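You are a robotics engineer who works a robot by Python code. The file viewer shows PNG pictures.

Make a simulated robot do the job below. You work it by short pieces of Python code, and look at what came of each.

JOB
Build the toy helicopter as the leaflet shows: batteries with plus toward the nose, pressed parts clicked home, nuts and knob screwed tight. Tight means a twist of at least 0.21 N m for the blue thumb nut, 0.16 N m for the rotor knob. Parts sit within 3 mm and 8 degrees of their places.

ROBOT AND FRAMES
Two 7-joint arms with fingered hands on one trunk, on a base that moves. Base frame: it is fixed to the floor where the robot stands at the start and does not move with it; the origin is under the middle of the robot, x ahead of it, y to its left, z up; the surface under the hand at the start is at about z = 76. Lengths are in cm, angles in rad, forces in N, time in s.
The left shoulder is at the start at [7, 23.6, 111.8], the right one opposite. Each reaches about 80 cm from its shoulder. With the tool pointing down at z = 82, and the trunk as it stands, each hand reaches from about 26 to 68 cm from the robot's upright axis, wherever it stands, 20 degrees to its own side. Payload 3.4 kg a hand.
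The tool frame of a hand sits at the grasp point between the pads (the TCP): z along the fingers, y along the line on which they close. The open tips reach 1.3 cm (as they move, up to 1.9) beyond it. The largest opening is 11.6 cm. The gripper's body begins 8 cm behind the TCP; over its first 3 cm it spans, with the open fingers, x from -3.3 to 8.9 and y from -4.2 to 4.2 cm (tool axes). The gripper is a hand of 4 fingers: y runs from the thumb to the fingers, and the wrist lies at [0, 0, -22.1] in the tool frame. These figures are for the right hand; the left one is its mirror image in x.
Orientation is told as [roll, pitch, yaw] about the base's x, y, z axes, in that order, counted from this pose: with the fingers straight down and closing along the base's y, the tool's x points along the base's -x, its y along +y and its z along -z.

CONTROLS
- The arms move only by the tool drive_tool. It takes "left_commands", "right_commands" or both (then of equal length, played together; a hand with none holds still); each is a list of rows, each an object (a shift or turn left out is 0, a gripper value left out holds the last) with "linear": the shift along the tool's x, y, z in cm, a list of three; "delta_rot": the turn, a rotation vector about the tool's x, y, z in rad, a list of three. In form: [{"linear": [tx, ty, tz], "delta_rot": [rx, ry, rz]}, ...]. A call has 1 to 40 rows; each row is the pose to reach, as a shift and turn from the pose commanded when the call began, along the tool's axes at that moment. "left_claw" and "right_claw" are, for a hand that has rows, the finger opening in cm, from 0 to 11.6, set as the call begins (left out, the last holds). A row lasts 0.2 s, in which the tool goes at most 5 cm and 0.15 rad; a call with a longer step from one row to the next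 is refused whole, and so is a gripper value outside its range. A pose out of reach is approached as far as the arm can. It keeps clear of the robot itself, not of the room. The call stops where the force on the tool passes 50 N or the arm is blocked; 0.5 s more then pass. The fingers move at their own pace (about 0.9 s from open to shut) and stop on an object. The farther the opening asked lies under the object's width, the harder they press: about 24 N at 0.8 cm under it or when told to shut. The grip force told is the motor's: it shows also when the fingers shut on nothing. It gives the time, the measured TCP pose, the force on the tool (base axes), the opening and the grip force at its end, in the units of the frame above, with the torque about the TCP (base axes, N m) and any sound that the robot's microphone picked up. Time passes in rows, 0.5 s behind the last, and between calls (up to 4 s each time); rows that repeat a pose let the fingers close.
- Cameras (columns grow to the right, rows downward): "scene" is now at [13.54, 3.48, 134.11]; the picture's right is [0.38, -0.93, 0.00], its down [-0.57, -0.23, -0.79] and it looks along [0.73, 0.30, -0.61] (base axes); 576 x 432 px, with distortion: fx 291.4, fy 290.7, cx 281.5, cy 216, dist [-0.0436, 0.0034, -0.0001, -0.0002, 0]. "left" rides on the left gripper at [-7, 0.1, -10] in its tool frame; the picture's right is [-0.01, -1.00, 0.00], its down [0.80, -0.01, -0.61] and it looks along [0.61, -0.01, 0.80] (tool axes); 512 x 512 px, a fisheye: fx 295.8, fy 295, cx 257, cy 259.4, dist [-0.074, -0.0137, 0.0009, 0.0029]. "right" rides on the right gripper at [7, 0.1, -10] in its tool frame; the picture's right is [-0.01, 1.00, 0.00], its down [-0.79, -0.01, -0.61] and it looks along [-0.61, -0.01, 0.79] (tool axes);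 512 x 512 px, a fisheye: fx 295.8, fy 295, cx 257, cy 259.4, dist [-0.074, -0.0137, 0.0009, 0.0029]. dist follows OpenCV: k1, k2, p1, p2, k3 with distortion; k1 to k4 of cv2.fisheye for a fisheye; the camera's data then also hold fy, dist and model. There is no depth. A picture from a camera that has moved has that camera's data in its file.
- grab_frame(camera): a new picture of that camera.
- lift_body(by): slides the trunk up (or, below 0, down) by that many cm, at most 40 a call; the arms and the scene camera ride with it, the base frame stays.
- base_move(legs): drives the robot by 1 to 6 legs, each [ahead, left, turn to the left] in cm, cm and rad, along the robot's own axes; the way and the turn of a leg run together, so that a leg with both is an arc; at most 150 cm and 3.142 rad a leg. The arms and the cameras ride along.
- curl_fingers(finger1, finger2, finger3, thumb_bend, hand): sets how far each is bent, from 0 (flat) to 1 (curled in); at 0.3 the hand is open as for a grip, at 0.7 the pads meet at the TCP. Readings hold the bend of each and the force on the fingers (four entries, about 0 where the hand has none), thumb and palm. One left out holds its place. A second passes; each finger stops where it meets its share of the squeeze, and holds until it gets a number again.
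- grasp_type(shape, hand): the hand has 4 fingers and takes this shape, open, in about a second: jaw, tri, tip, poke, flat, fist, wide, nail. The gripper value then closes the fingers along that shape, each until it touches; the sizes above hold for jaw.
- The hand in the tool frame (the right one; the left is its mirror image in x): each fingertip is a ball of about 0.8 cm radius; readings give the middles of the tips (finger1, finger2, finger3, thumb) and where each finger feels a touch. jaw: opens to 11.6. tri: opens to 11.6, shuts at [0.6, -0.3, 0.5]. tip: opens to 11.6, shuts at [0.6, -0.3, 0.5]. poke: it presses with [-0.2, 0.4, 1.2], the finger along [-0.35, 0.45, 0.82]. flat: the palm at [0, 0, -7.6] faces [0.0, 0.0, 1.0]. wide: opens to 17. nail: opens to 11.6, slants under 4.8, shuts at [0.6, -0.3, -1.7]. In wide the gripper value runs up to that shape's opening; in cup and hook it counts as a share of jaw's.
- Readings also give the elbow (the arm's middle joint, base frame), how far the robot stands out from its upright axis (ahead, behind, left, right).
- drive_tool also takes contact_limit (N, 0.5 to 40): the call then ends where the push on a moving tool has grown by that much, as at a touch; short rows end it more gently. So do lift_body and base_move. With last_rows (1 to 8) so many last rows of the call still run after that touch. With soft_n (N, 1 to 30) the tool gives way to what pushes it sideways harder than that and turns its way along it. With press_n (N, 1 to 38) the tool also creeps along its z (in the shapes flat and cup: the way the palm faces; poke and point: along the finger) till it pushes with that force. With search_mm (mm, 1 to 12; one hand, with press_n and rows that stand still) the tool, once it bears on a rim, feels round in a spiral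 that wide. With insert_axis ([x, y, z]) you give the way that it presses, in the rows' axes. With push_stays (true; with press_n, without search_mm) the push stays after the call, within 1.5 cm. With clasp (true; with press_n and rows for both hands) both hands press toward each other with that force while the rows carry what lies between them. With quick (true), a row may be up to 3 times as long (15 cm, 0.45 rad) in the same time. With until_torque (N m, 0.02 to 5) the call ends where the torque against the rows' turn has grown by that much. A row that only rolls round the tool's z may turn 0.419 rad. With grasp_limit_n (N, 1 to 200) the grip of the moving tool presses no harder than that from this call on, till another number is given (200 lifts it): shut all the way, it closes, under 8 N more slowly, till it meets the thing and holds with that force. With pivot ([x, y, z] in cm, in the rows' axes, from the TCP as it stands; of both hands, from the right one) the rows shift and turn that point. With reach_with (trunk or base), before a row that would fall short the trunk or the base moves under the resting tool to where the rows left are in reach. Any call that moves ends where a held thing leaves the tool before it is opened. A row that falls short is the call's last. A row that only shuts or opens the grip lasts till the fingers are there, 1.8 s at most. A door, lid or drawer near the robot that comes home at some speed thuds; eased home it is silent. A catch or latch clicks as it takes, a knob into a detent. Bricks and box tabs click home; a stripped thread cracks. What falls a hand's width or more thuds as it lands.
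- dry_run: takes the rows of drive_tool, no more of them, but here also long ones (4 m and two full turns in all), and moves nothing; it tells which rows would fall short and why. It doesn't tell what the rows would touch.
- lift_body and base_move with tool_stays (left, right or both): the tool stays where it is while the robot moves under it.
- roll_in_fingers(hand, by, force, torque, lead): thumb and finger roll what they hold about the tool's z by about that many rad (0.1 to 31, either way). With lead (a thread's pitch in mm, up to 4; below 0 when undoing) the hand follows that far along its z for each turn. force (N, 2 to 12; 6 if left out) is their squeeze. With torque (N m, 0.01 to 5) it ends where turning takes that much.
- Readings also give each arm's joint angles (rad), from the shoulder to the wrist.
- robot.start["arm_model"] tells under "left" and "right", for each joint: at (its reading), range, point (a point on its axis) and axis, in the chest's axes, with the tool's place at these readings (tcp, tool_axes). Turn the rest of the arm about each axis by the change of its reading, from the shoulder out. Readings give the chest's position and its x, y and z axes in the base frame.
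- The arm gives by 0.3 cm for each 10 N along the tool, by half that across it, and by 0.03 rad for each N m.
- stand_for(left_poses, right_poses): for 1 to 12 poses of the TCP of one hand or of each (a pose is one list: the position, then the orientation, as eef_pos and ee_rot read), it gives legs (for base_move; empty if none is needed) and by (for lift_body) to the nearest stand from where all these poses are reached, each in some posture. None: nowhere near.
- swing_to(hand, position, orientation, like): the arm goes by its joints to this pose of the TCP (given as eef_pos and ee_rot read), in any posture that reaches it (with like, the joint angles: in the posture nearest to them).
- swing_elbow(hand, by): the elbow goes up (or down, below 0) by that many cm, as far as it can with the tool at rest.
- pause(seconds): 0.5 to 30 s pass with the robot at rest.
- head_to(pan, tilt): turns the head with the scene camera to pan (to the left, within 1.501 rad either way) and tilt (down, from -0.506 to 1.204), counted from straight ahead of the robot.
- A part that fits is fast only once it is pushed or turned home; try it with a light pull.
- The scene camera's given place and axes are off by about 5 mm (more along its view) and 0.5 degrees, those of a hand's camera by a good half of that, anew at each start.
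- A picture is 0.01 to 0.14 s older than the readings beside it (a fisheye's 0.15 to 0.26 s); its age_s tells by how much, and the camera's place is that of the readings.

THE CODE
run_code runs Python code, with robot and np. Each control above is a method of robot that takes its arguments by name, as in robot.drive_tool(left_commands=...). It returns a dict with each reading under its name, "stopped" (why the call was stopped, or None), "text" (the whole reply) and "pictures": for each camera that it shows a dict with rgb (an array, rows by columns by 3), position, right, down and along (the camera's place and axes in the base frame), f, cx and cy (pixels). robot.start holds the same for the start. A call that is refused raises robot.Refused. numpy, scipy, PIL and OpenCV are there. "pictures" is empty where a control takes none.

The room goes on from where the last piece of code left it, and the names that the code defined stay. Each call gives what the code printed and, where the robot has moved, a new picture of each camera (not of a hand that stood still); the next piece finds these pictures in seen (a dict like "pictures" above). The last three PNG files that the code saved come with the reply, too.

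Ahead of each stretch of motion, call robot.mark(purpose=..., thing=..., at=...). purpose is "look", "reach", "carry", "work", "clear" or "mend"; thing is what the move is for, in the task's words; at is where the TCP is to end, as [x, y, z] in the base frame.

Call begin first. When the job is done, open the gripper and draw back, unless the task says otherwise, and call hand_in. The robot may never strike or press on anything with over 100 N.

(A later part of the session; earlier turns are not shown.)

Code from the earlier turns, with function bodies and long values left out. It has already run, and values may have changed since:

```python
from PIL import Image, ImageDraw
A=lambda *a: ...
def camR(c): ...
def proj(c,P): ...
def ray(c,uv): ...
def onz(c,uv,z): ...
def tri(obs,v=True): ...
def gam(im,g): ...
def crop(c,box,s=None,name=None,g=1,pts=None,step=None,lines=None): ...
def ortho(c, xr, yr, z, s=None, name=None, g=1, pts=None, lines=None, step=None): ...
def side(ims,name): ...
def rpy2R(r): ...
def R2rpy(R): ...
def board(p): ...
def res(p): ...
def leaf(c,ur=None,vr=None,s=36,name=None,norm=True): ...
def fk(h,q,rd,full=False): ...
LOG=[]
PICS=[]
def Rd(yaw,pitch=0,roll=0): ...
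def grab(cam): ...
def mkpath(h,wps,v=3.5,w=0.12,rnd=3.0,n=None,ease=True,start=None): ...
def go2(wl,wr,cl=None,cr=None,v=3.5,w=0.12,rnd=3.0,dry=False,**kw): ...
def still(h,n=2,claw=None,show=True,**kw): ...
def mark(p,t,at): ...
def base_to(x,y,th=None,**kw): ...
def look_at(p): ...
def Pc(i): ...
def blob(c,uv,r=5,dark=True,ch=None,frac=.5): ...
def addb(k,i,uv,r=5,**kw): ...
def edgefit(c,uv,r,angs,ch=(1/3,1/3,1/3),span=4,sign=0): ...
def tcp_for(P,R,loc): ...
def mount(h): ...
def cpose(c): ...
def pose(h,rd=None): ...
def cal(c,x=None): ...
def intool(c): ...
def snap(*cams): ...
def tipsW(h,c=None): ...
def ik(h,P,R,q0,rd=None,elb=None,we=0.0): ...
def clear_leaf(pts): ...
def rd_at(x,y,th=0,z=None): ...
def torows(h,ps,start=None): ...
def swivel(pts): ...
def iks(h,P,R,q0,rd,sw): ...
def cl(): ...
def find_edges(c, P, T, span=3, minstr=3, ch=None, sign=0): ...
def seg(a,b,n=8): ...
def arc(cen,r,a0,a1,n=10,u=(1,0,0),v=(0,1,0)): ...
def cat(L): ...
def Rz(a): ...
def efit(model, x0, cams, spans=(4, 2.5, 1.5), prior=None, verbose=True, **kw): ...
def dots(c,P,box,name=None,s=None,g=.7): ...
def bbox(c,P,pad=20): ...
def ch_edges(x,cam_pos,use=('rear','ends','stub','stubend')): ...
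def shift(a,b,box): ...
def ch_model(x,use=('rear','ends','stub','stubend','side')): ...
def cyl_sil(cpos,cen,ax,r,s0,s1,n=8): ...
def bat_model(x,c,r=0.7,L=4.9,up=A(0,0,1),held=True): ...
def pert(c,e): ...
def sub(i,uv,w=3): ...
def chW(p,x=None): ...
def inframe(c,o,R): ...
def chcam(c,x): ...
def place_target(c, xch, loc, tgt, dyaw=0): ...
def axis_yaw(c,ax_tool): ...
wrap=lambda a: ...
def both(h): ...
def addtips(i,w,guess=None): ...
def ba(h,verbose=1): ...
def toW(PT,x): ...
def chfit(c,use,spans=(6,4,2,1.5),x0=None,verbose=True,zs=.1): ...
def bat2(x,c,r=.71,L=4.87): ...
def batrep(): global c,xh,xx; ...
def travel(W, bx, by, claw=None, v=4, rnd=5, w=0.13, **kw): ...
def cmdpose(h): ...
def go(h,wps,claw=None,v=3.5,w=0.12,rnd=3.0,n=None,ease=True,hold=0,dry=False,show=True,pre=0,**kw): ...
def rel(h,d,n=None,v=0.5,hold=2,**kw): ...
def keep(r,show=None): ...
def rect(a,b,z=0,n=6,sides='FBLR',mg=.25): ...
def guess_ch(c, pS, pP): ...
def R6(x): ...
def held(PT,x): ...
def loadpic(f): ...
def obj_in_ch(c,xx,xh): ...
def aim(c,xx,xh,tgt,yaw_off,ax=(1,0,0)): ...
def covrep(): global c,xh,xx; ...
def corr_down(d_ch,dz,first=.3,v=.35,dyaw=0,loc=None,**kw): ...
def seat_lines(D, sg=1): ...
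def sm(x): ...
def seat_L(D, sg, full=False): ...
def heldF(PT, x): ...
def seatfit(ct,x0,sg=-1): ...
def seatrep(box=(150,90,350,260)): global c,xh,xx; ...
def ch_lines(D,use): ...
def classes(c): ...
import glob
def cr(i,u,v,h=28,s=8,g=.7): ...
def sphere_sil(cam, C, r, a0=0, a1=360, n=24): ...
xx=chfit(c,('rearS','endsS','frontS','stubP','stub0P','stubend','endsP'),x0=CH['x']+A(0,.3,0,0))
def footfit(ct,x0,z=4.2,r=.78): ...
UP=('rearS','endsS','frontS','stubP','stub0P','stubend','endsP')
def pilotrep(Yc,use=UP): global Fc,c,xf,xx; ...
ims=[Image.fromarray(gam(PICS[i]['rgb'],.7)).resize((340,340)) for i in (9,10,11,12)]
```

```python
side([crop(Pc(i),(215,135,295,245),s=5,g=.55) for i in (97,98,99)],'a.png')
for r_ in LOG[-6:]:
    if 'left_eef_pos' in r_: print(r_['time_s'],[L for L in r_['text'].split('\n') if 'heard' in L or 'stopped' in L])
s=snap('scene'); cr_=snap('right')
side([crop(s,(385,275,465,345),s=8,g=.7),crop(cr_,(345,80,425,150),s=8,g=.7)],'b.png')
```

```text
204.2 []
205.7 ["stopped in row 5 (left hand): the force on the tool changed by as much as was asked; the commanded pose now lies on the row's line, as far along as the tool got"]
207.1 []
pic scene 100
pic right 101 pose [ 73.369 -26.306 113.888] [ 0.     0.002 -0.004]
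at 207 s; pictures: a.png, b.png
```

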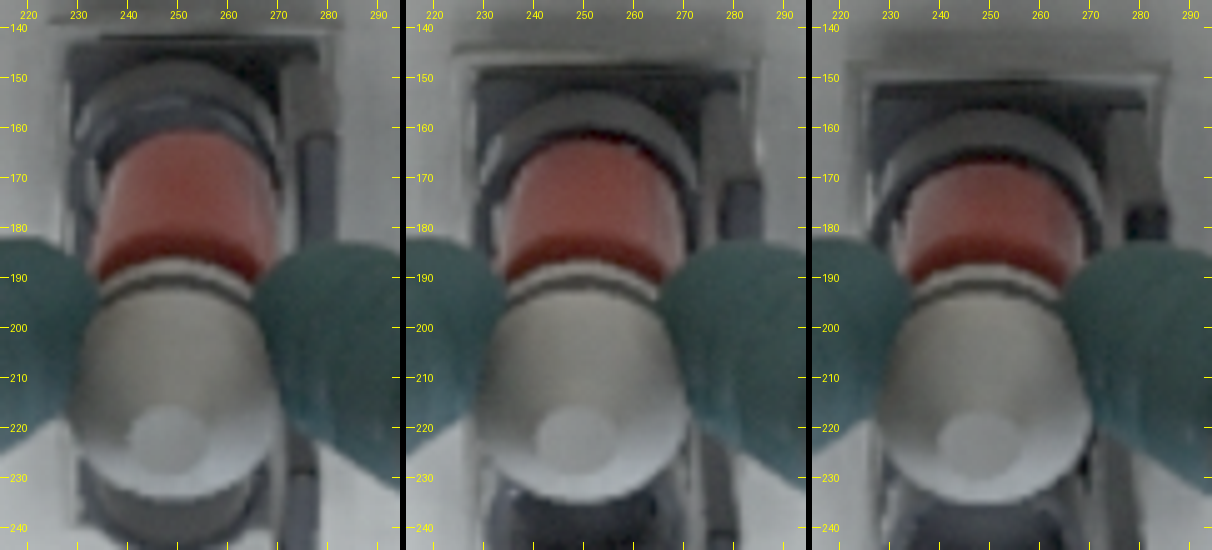

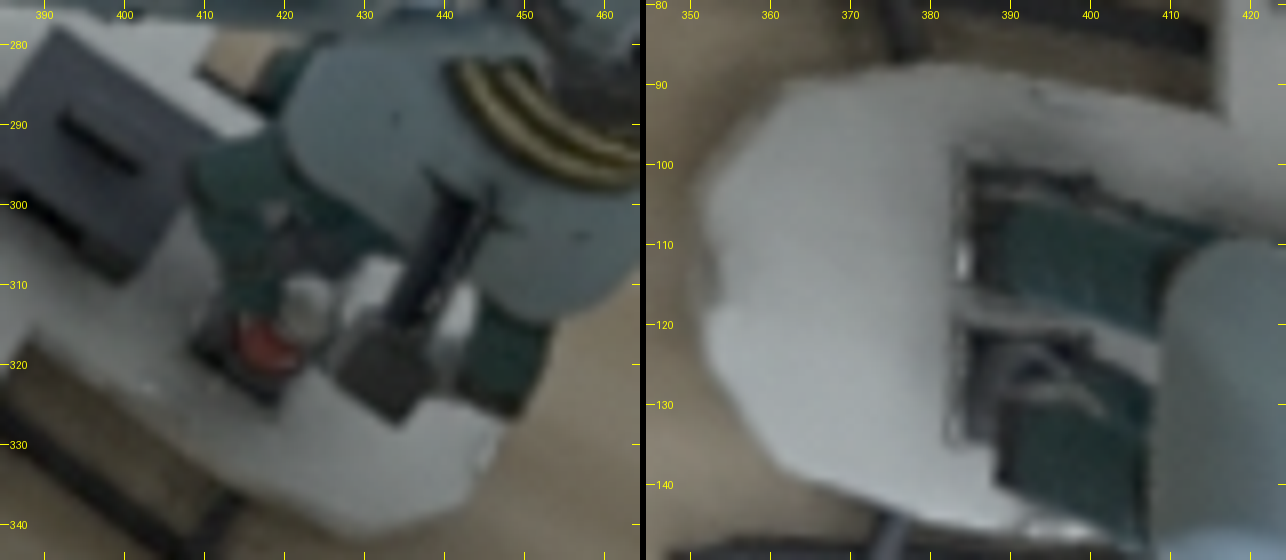

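```python
p,Rr=pose('left')
mark('work','red pilot',p+A(0,0,1.2))
r=go('left',[(p+A(0,0,.15),Rr),(p+Rr@A(.2,.1,0)+A(0,0,2.3),Rr)],claw=2.4,v=.7,rnd=0,pre=2,ease=False,hold=1)
c=snap('left'); ct=intool(c); xx=chfit(c,UP,x0=xx)
crop(c,(200,130,310,250),name='a.png',g=.55)
ortho(chcam(c,xx),(4.5,9),(-4,1),4.5,name='b.png',g=.5,step=.5,s=160)
```

```text
t 210.5 | base [22.9, -0.44, -0.008] chest z 129.58 
  left [71.39, -4.3, 86.31] [-0.006, -0.01, -3.094] F [0.0, -0.6, 0.2] T [0.01, 0.0, 0.01] w 2.42 gf 0.1 ff [0.0, 0.0, 0.1, 0.0, 0.0, 0.0] tip
    tips [[-1.88, 2.0, 0.53], [1.93, 2.01, 0.52], [1.83, -2.0, 0.42], [-1.81, -1.99, 0.5]] q [0.85, -0.077, -1.115, 0.967, -2.428, 1.513, 2.522] elb [50.95, 18.42, 112.35]
pic left 102 pose [71.228 -4.378 86.345] [-0.005 -0.012 -3.096]
fit [71.03   2.174 79.656 -1.527] sd [0.015 0.019 0.031 0.002] n 42 med 0.14
at 210 s; pictures: scene, left, a.png, b.png
```

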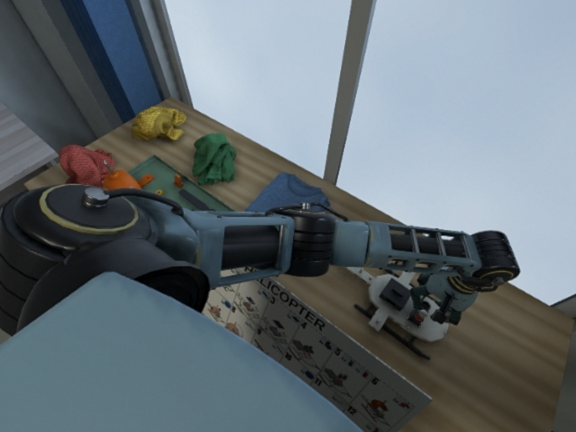

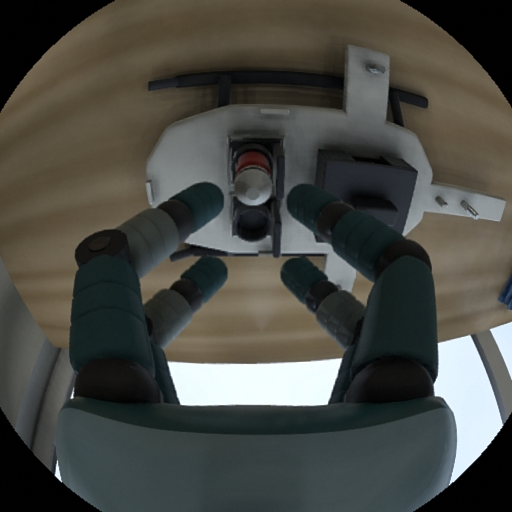

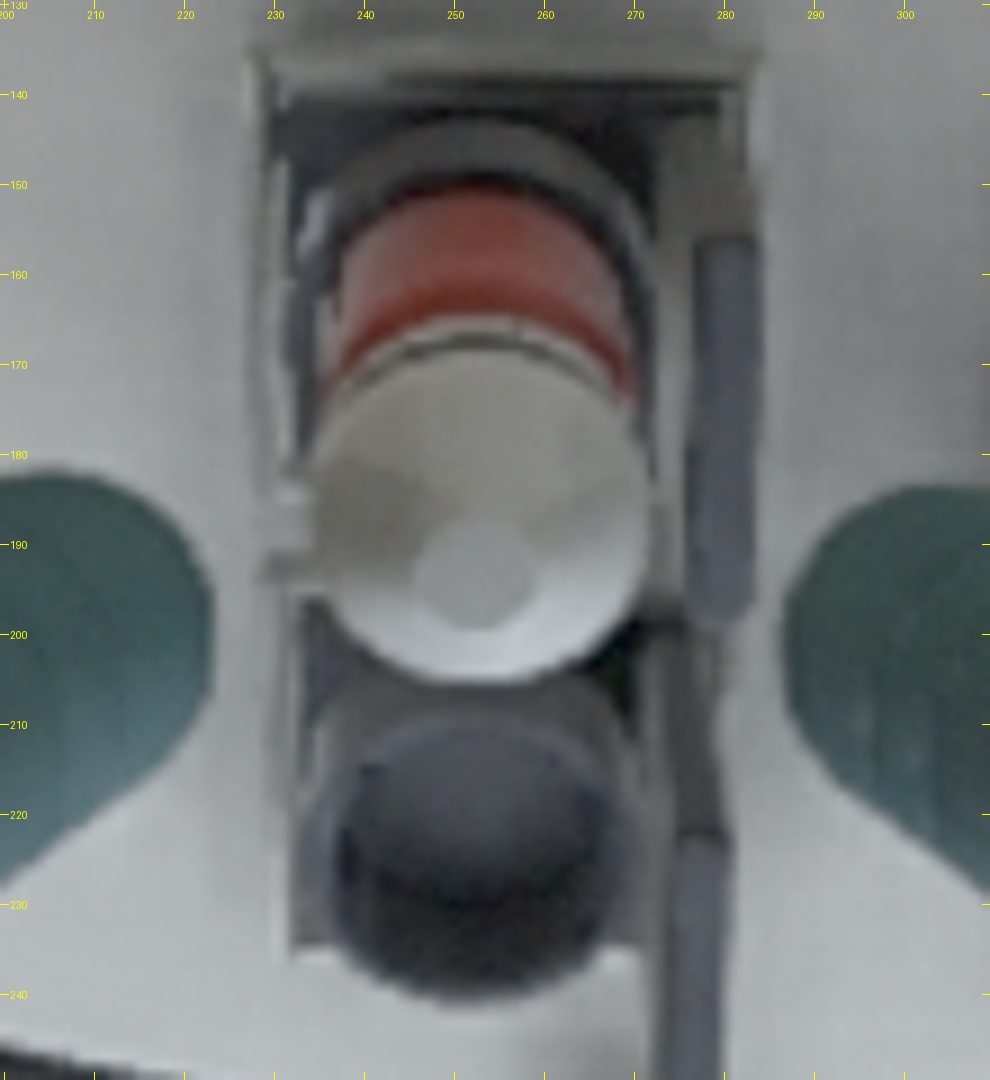

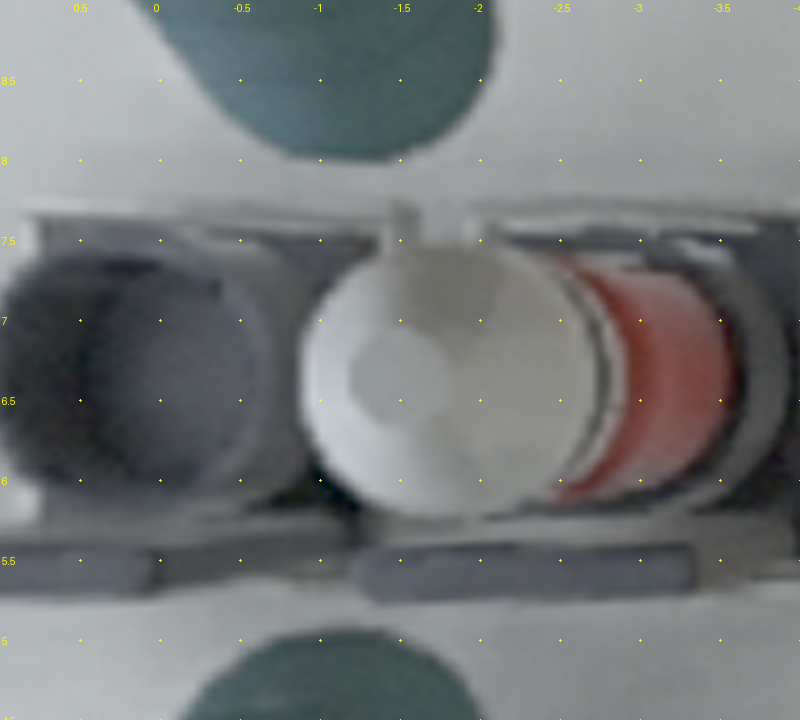

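```python
p,Rr=cpose(c); H=chW((6.65,-1.8,4.45),xx); ht=Rr.T@(H-p); print(ht)
d=Rr@A(ht[0]+1.88,ht[1]-.03,0); d[2]=0
r=rel('left',d,n=1,hold=3,claw=0,grasp_limit_n=14)
r=still('left',7,press_n=13)
c=snap('left'); crop(c,(200,130,310,250),name='a.png',g=.55)
```

```text
[-1.687  0.104  2.257]
t 211.9 | base [22.9, -0.44, -0.008] chest z 129.58 
  left [71.55, -4.43, 86.22] [-0.006, -0.01, -3.094] F [-0.6, -0.4, -0.9] T [0.02, -0.02, -0.01] w 0.0 gf 10.8 ff [0.0, 0.1, 0.0, 0.1, 0.1, 0.1] tip
    tips [[-1.86, 0.67, 0.59], [1.84, 0.58, 0.49], [1.99, -0.83, 0.47], [-1.81, -0.64, 0.49]] q [0.857, -0.086, -1.114, 0.948, -2.426, 1.51, 2.517] elb [51.15, 18.14, 112.85]
  > left_mean force: [0.03, -0.05, -0.01]
t 213.6 | base [22.9, -0.44, -0.008] chest z 129.71 
  left [71.52, -4.53, 85.71] [-0.004, -0.013, -3.095] F [0.2, 1.1, 13.0] T [0.02, 0.29, -0.04] w 0.0 gf 5.0 ff [0.1, 0.1, 0.0, 0.0, 0.1, 0.0] tip
    tips [[-1.89, 0.58, 0.5], [1.93, 0.55, 0.36], [1.87, -0.76, 0.42], [-1.81, -0.64, 0.49]] q [0.859, -0.101, -1.115, 0.904, -2.423, 1.487, 2.499] elb [51.36, 17.72, 113.09]
  > left_mean force: [0.29, 0.29, 9.36]
pic left 103 pose [71.538 -4.458 85.814] [-0.005 -0.015 -3.095]
at 214 s; pictures: scene, left, a.png
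```

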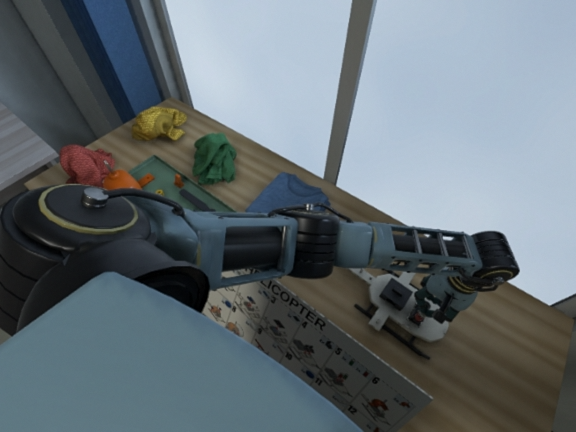

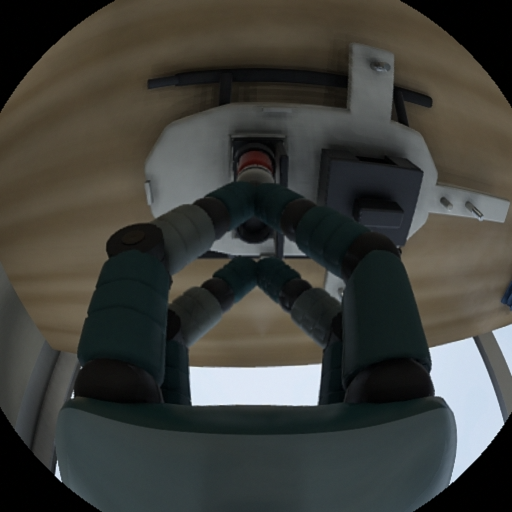

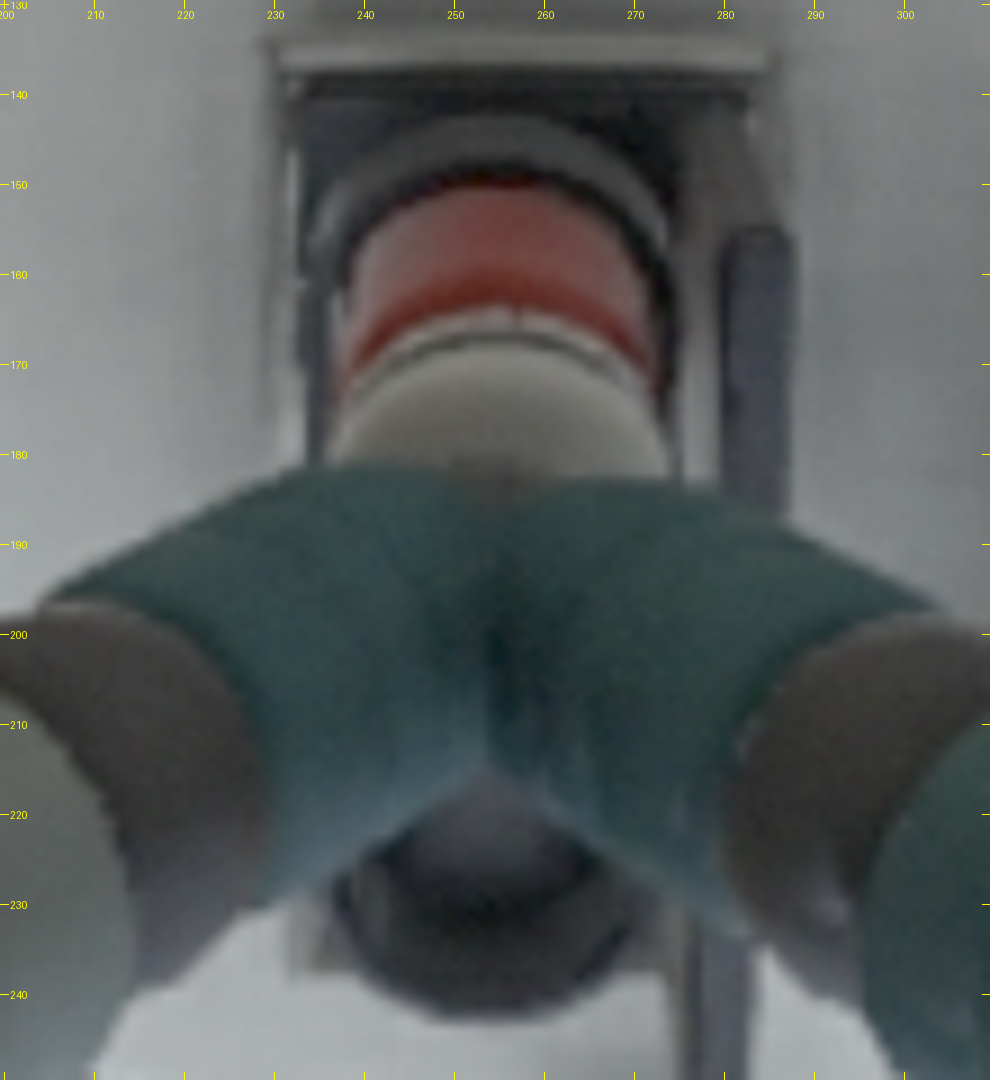

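```python
c2=Pc(102); x2=chfit(c2,UP,x0=xx); k=chcam(c2,x2)
def onY(k,uv,Y):
    a=onz(k,[uv],0)[0]; o=k['position']; t=(Y-o[1])/(a[1]-o[1]); return o+t*(a-o)
print('port cup far inner rim at z1.5',onz(k,[(252.5,238.5)],1.5),'near inner',onz(k,[(252.5,210.5)],1.5))
print('floor far edge',onY(k,(252.5,229.7),2.69))
print('stb cup near inner',onz(k,[(252.5,149.7)],1.5))
print('collar near edge, seated',onY(k,(252.5,164.5),-1.84-.78), 'band',onY(k,(252.5,167.5),-1.84-.84))
k0=Pc(92); 
def onX(k,uv,X):
    a=onz(k,[uv],0)[0]; o=k['position']; t=(X-o[0])/(a[0]-o[0]); return o+t*(a-o)
f=onz(k0,[(252.7,154.2)],76.3)[0]; print('tray: foot',f,'collar',onX(k0,(252.7,176.7),f[0])-f,'band',onX(k0,(252.7,179.8),f[0]-.06)-f)
```

```text
fit [71.03   2.174 79.657 -1.527] sd [0.015 0.019 0.031 0.002] n 42 med 0.14
port cup far inner rim at z1.5 [[6.639 2.942 1.5  ]] near inner [[6.643 0.975 1.5  ]]
floor far edge [6.642 2.69  0.864]
stb cup near inner [[ 6.657 -2.769  1.5  ]]
collar near edge, seated [ 6.645 -2.62   3.626] band [ 6.642 -2.68   4.237]
tray: foot [55.621 84.685 76.3  ] collar [0.    0.019 3.204] band [-0.06   0.018  3.692]
at 214 s; pictures: none, as the robot has not moved
```

```python
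r=still('left',5,press_n=24)
c=snap('left'); crop(c,(200,130,310,250),name='a.png',g=.55)
```

```text
t 214.7 | base [22.9, -0.44, -0.008] chest z 129.74 
  left [71.65, -4.42, 85.7] [-0.002, -0.017, -3.094] F [-0.2, 0.8, 22.9] T [0.0, 0.45, 0.0] w 0.0 gf 5.0 ff [17.2, 0.0, 0.0, 0.1, 19.2, 0.0] tip
    tips [[-1.89, 0.58, 0.5], [1.93, 0.55, 0.36], [1.87, -0.76, 0.42], [-1.81, -0.64, 0.49]] q [0.864, -0.11, -1.114, 0.88, -2.417, 1.482, 2.487] elb [51.07, 17.52, 113.13]
  > left_mean force: [0.18, 0.77, 20.63]
  > left_touch: [[-1.85, 0.35, 0.87], -, -, [-1.84, -0.38, 1.02]]
pic left 104 pose [71.43  -4.517 85.678] [-0.003 -0.019 -3.096]
at 215 s; pictures: scene, a.png
```

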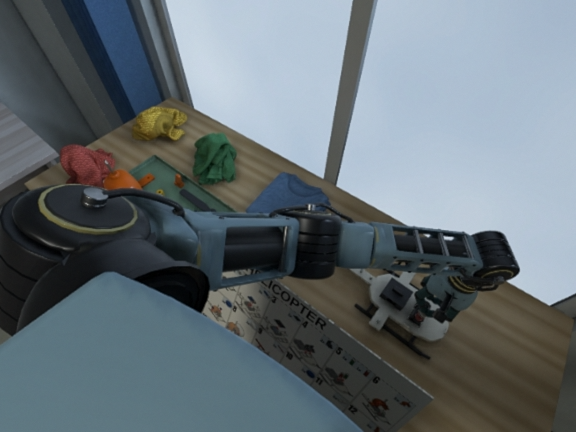

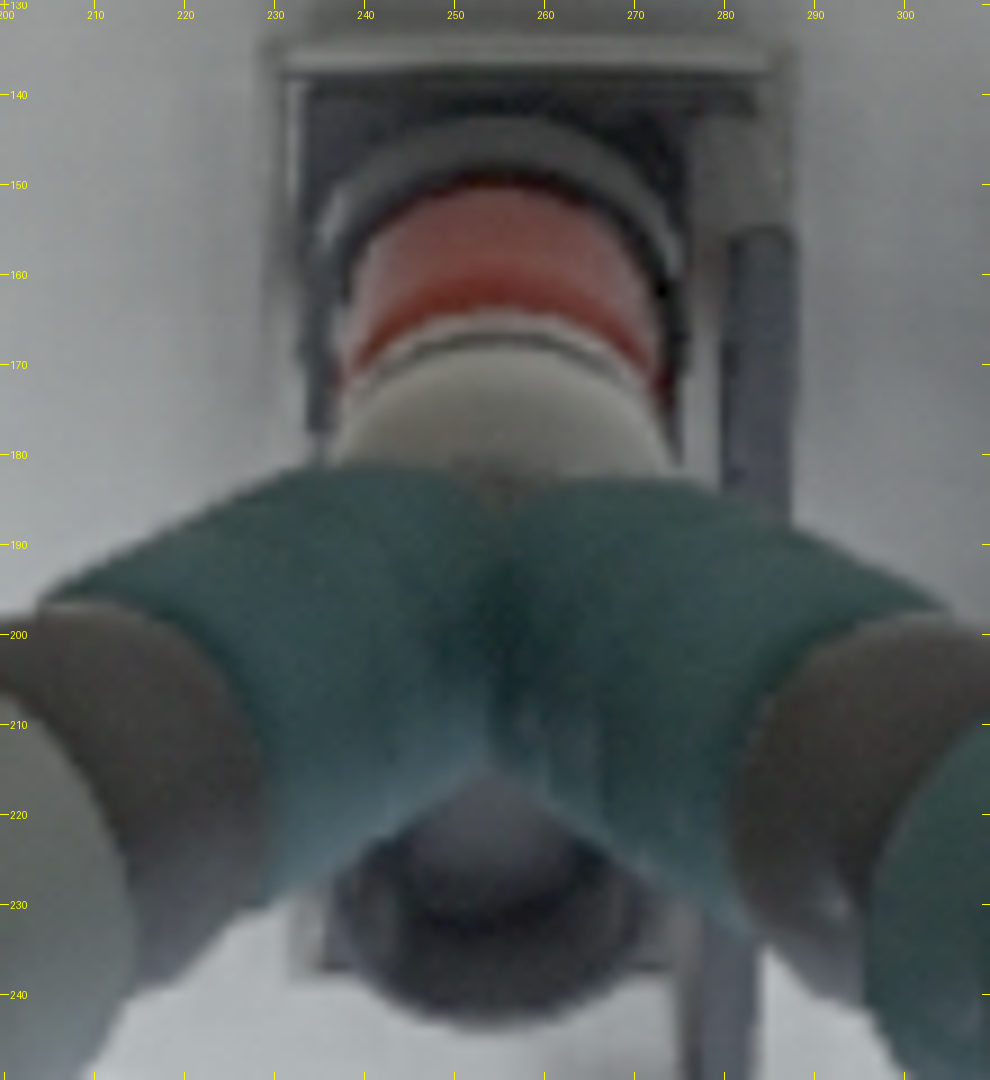

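```python
k74,k76,k77,k80,k89,k91,k93=[Pc(i) for i in (74,76,77,80,89,91,93)]
side([crop(k80,(130,0,340,110),s=5,g=.7)],'a.png')
side([crop(k89,(170,0,380,110),s=5,g=.7)],'b.png')
crop(k74,(130,260,400,410),s=4,g=.6,name='c.png')
```

```text
at 215 s; pictures: a.png, b.png, c.png
```

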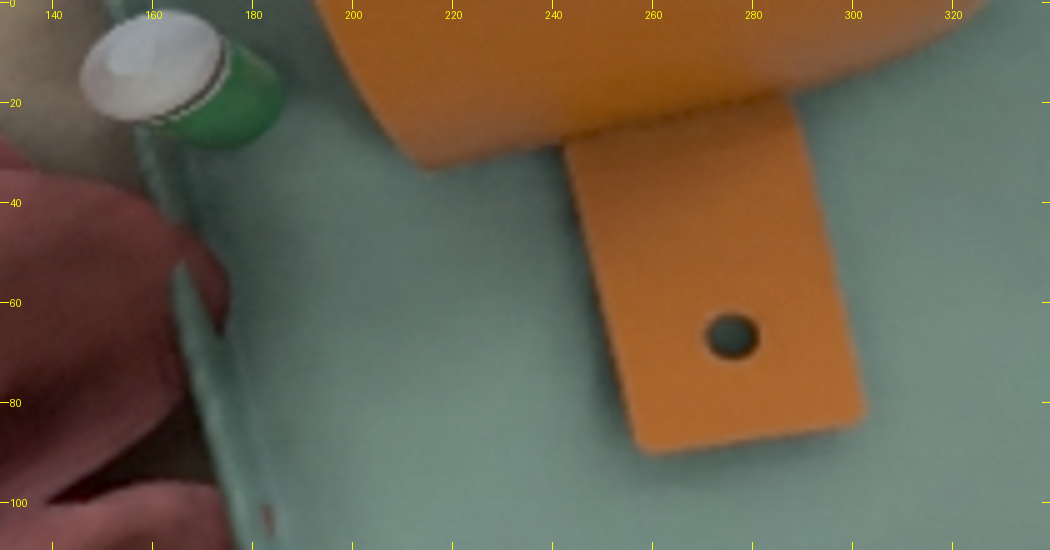

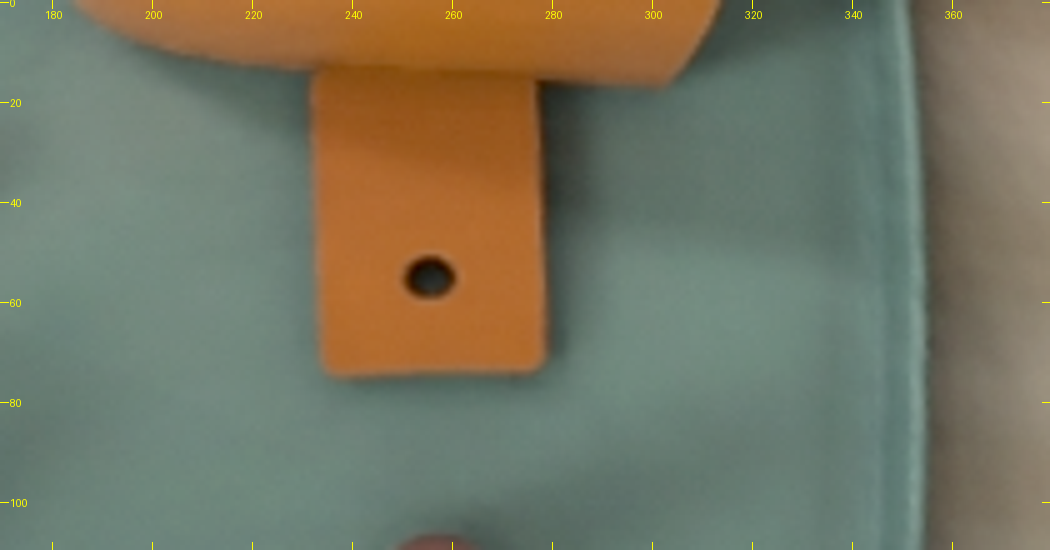

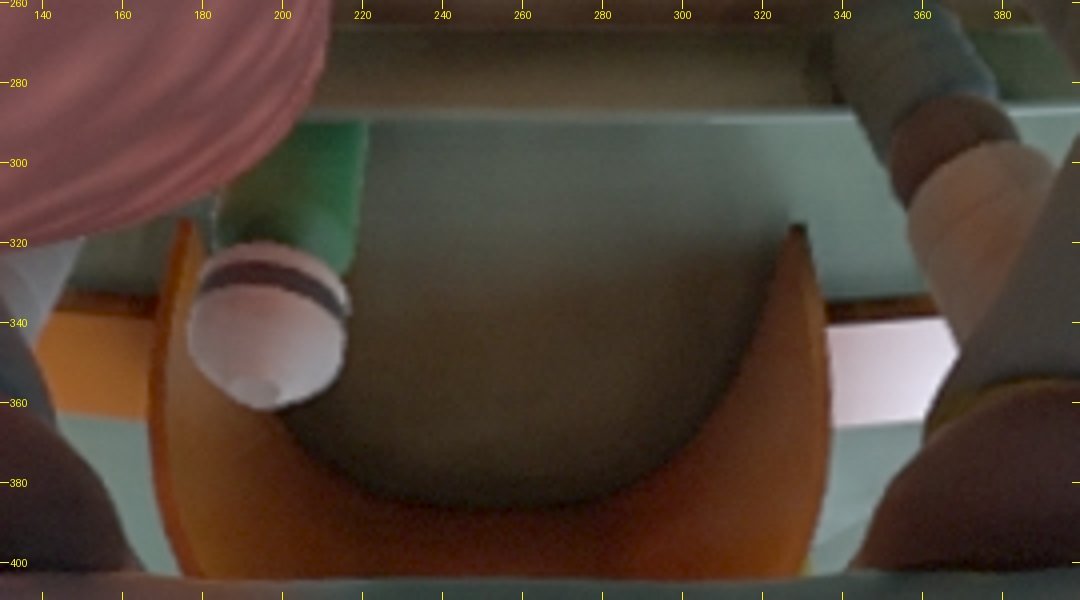

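```python
print('near hole',onz(k80,[(276,66.7)],76.7),'corners',onz(k80,[(257,90.5),(303,84),(242.3,28.5),(287,18.5)],76.7))
print('far hole',onz(k89,[(255.5,55)],76.7),'corners',onz(k89,[(233.6,74.7),(278.5,73.8),(231.5,13.5),(277,15.5)],76.7))
print('front corners',onz(k80,[(214.5,33.5)],76.3),onz(k89,[(303,16.5)],76.3),onz(k74,[(176,314),(329,315)],76.3))
print('near hole77',onz(k77,[(307,52.5)],76.7),tri([(k77,(307,52.5)),(k80,(276,66.7))]))
print(tri([(k93,(250.8,75.5)),(k89,(255.5,55))]))
s78=Pc(78); s82=Pc(82)
side([crop(s78,(185,195,265,275),s=8,g=.7),crop(Pc(64),(200,130,360,290),s=4,g=.7)],'a.png')
side([crop(Pc(66),(130,110,390,370),s=3,g=.7),crop(Pc(67),(130,150,390,410),s=2,g=.7)],'b.png')
side([crop(Pc(6),(40,100,200,260),s=5,g=.7),crop(Pc(1 if PICS[1]['cam']=='left' else 2),(40,100,300,360),s=2,g=.7)],'c.png')
```

```text
near hole [[34.921 83.046 76.7  ]] corners [[33.181 84.566 76.7  ]
 [33.434 81.314 76.7  ]
 [38.383 84.941 76.7  ]
 [38.992 81.793 76.7  ]]
far hole [[51.147 84.624 76.7  ]] corners [[52.872 83.113 76.7  ]
 [52.642 86.371 76.7  ]
 [47.302 82.692 76.7  ]
 [47.368 85.998 76.7  ]]
front corners [[38.381 86.914 76.3  ]] [[47.09  87.958 76.3  ]] [[38.093 86.693 76.3  ]
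 [47.484 87.449 76.3  ]]
tri [34.863 82.964 75.984] res [[-0.3, -0.5], [0.5, 0.7]]
near hole77 [[34.796 83.084 76.7  ]] [34.863 82.964 75.984]
tri [51.261 84.454 78.602] res [[1.6, 0.2], [-2.8, -0.3]]
[51.261 84.454 78.602]
at 215 s; pictures: a.png, b.png, c.png
```

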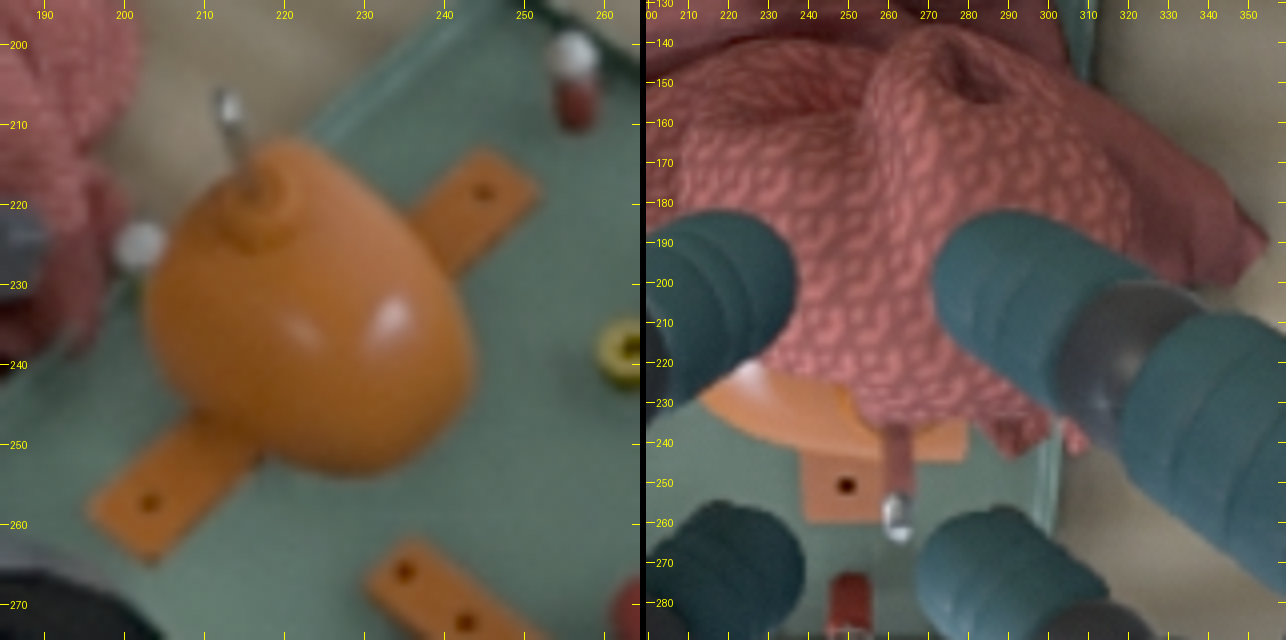

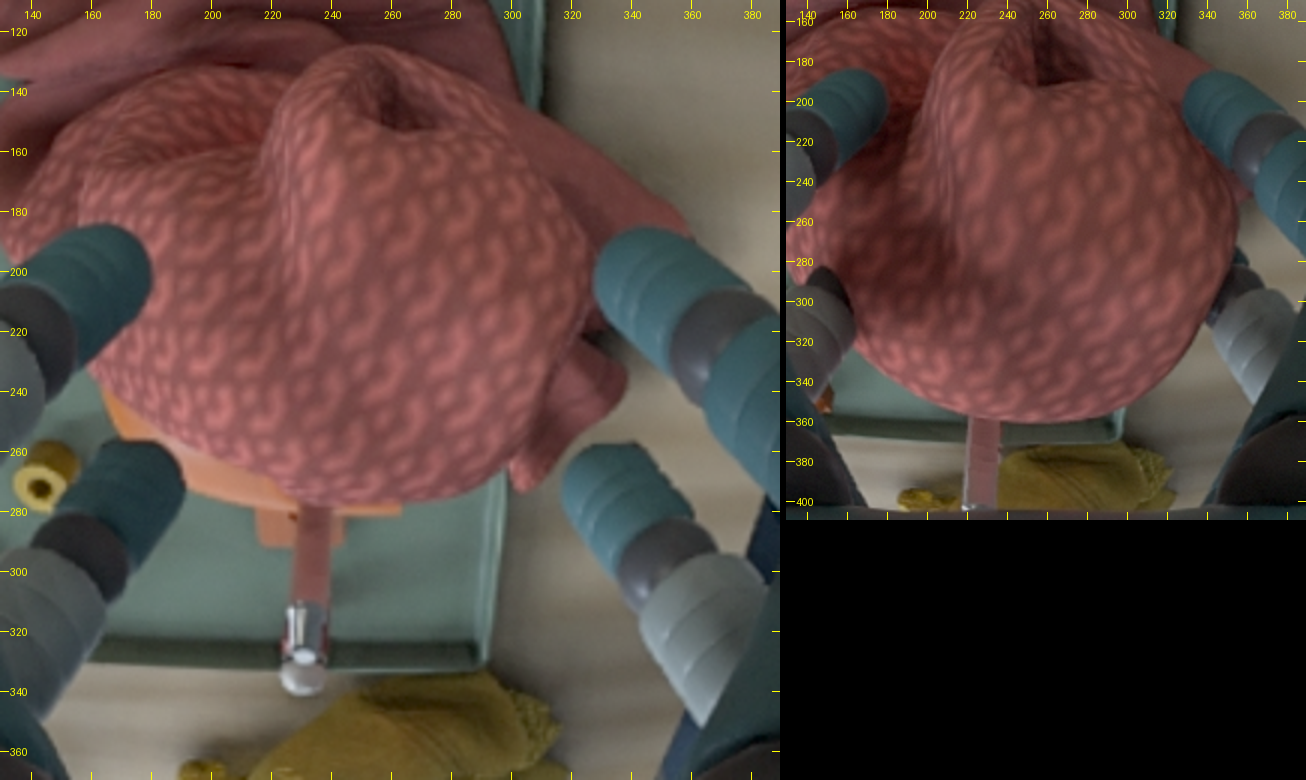

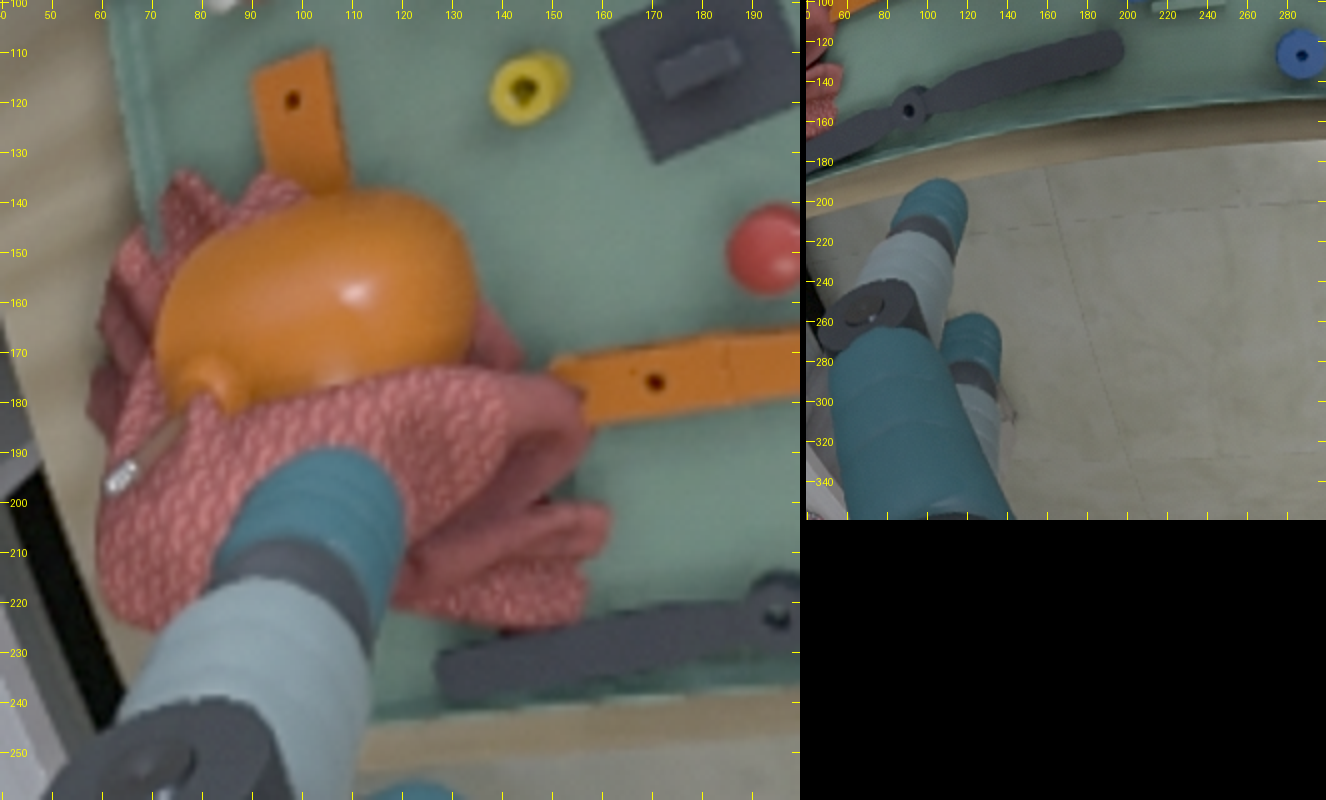

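```python
PG=A(40.25,89.5,80.2); Rn=Rd(1.667); T=tcp_for(PG,Rn,(1.9,0,.45)); print(T)
mark('reach','green pilot',T)
p,Rr=pose('left')
ok=travel([(p+A(0,0,4),Rr),(A(71,14,93),Rd(2.9)),(A(60,41,94),Rd(2.2)),(A(T[0],T[1],93.5),Rn)],19.5,34.6,rnd=4,claw=3.2)
c=snap('left')
crop(c,(0,0,512,512),s=2,name='a.png',g=.7,pts=[PG])
```

```text
[40.067 91.391 80.65 ]
dry 21 every row is in reach
t 220.3 | base [22.9, -0.44, -0.008] chest z 129.6 
  left [43.57, 56.83, 93.4] [0.003, -0.003, 1.673] F [0.4, -0.5, 0.3] T [-0.02, 0.0, -0.01] w 3.13 gf 0.2 ff [0.0, 0.0, 0.1, 0.1, 0.0, 0.0] tip
    tips [[-1.81, 2.47, 0.44], [1.89, 2.44, 0.39], [1.89, -2.4, 0.43], [-1.82, -2.51, 0.38]] q [0.426, 2.07, -1.377, 1.885, -1.237, 0.635, -0.188] elb [26.34, 48.25, 139.34]
leaflet clearance 27.4
t 223.6 | base [19.08, 34.79, 0.0] chest z 129.74 
  left [39.6, 91.82, 93.46] [0.004, 0.0, 1.679] F [0.2, 0.1, -0.4] T [0.0, -0.01, 0.0] w 3.13 gf 0.1 ff [0.0, 0.0, 0.1, 0.0, 0.0, 0.0] tip
  right [70.21, 9.41, 113.79] [-0.002, 0.0, -0.001] F [0.1, 0.2, 0.6] T [0.0, -0.02, 0.02] w 11.61 gf 0.1 ff [0.1, 0.0, 0.0, 0.0, 0.0, 0.0] jaw
leaflet clearance 42.2
pic left 105 pose [39.544 91.787 93.498] [ 0.003 -0.002  1.678]
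at 224 s; pictures: scene, right, left, a.png
```

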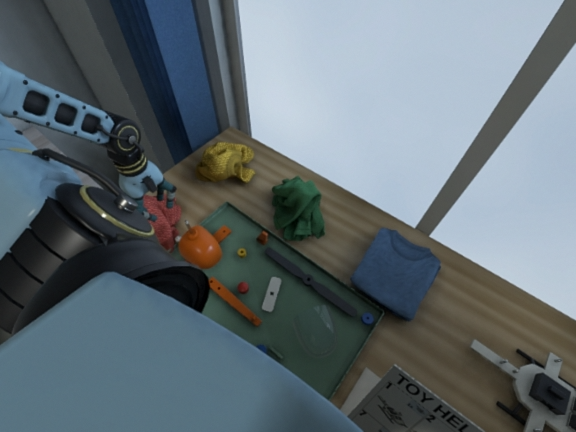

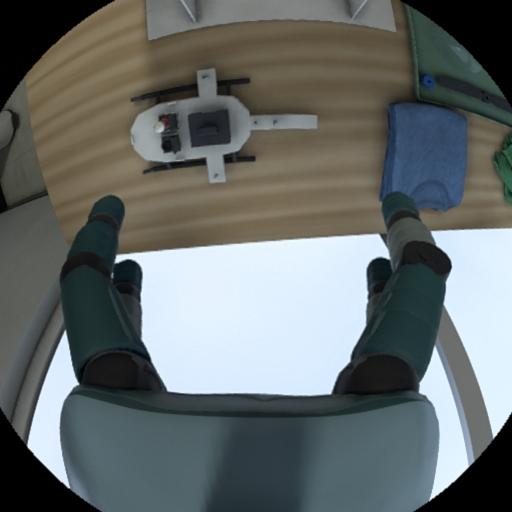

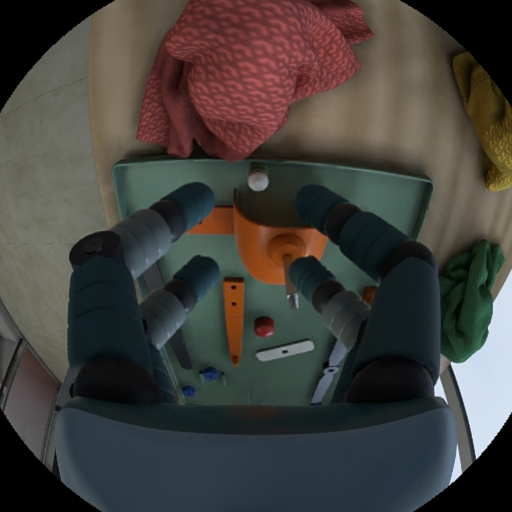

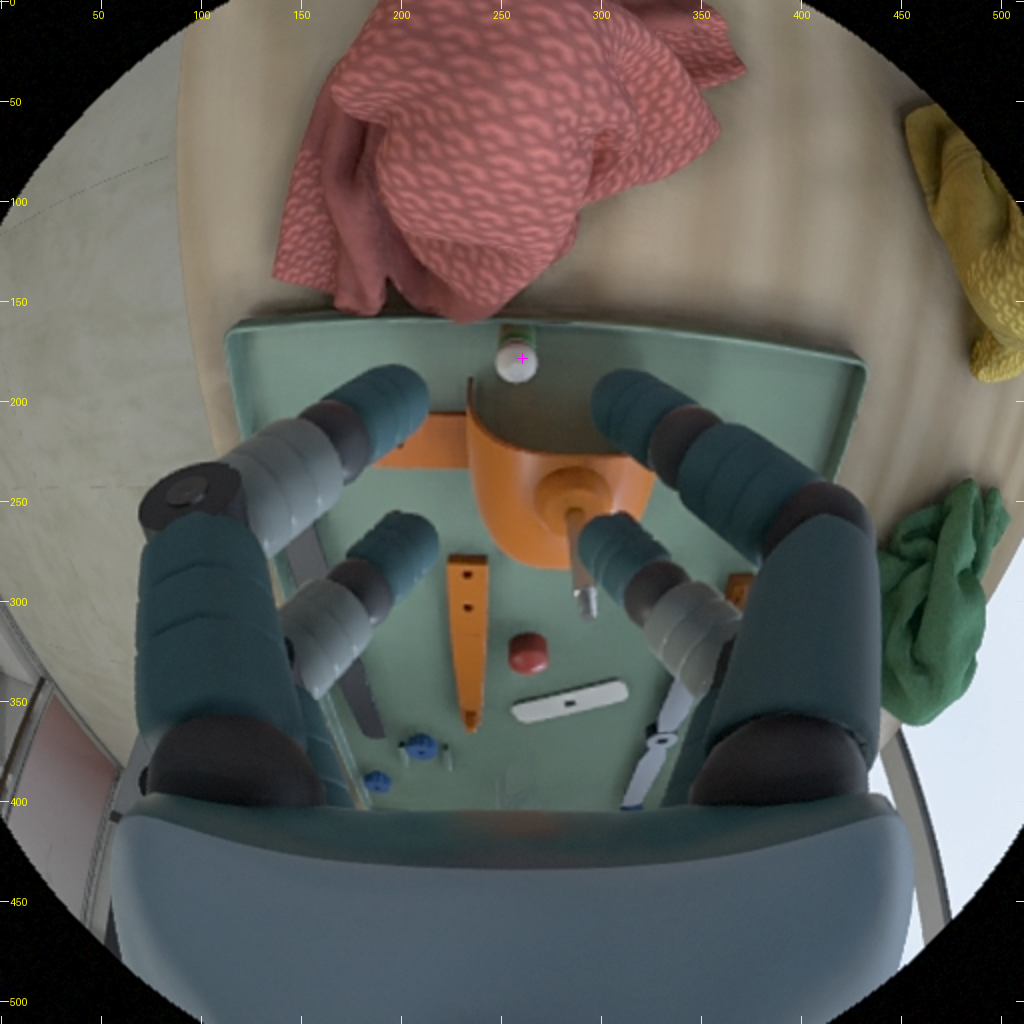

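```python
P0=onz(c,[(257.7,180.5)],80.25)[0]
x=efit(lambda x,k:sphere_sil(c,(x[0],x[1],80.25),x[2],-20,200,24),[P0[0],P0[1],.86],[c],spans=(3,2))
PG=A(x[0],x[1],80.25)
for z in (83,84,85): print(z,onz(c,[(285,226)],z))
print('front corner',onz(c,[(234.5,188)],76.3))
print('mast tip',tri([(c,(293.5,304.5)),(s78,(212.7,206))]),'boss',tri([(c,(286,255)),(s78,(216.7,219))]))
k105=c
side([dots(c,sphere_sil(c,PG,x[2])[0],(235,155,280,200),s=10,g=.8),crop(c,(225,200,335,320),s=7,g=.7)],'a.png')
```

```text
fit [40.027 89.275  0.857] sd [0.012 0.022 0.013] n 24 med 0.06
83 [[42.551 86.698 83.   ]]
84 [[42.371 87.288 84.   ]]
85 [[42.191 87.878 85.   ]]
front corner [[37.989 86.625 76.3  ]]
tri [42.94  84.988 90.139] res [[0.8, 0.2], [-2.2, 2.3]]
tri [42.881 84.907 84.566] res [[0.8, 0.3], [-2.1, 1.9]]
mast tip [42.94  84.988 90.139] boss [42.881 84.907 84.566]
at 224 s; pictures: a.png
```

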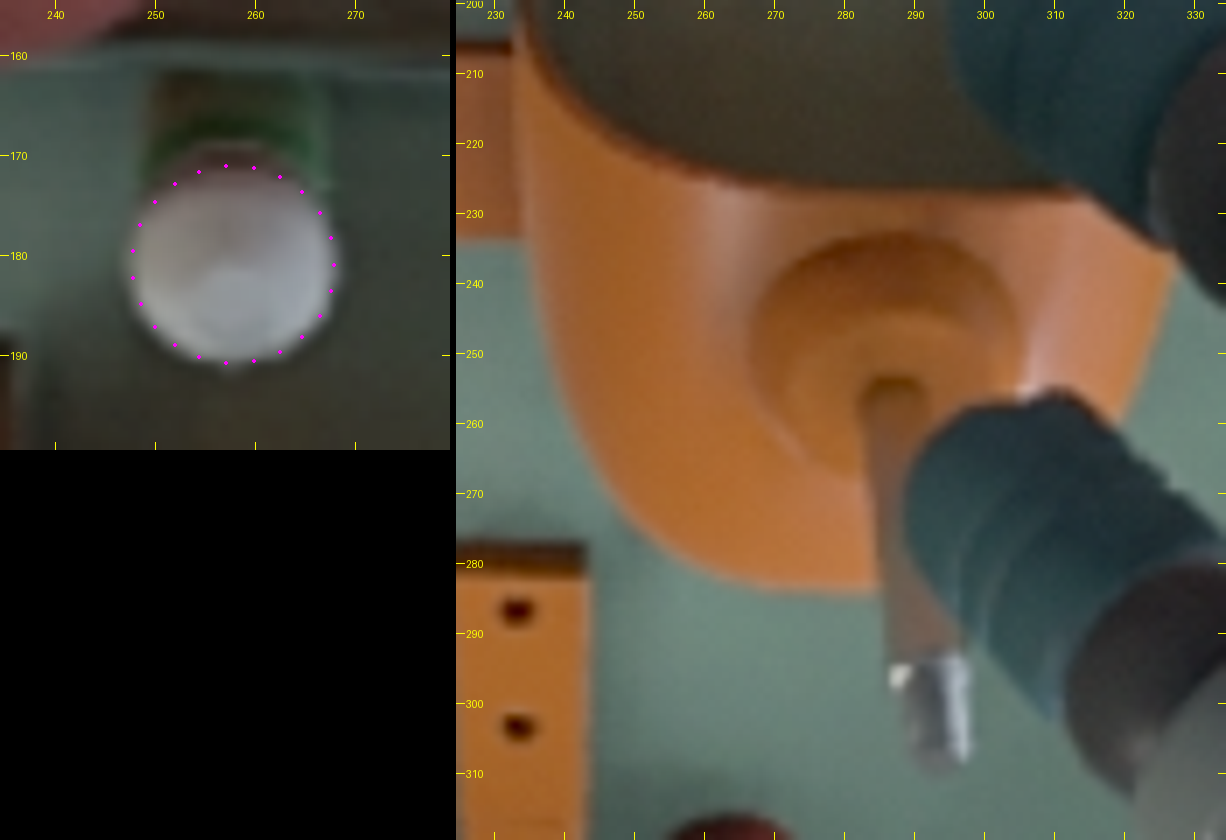

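```python
Rn=Rd(1.667); T=tcp_for(PG,Rn,(1.9,0,.45)); mark('reach','green pilot',T)
r=go('left',[(T+A(0,0,9),Rn),(T+A(0,0,1.3),Rn)],v=3,rnd=2,hold=2)
c=snap('left'); p,Rr=cpose(c); print(proj(c,PG))
crop(c,(0,0,512,512),s=2,name='a.png',g=.7,pts=[PG])
```

```text
t 225.4 | base [19.08, 34.79, 0.0] chest z 129.69 
  left [40.01, 91.4, 81.87] [-0.002, 0.001, 1.671] F [0.5, 0.2, 0.2] T [-0.02, -0.03, -0.03] w 3.13 gf 0.0 ff [0.0, 0.1, 0.0, 0.0, 0.0, 0.1] tip
    tips [[-1.81, 2.47, 0.44], [1.89, 2.44, 0.39], [1.89, -2.4, 0.43], [-1.82, -2.51, 0.38]] q [0.309, 1.717, -1.417, 1.63, -1.379, 0.468, -0.091] elb [26.19, 85.84, 130.79]
  > left_mean force: [-0.21, 0.29, 0.06]
pic left 106 pose [39.894 91.276 81.798] [-0.    -0.002  1.671]
[252.817 260.765]
at 225 s; pictures: scene, left, a.png
```

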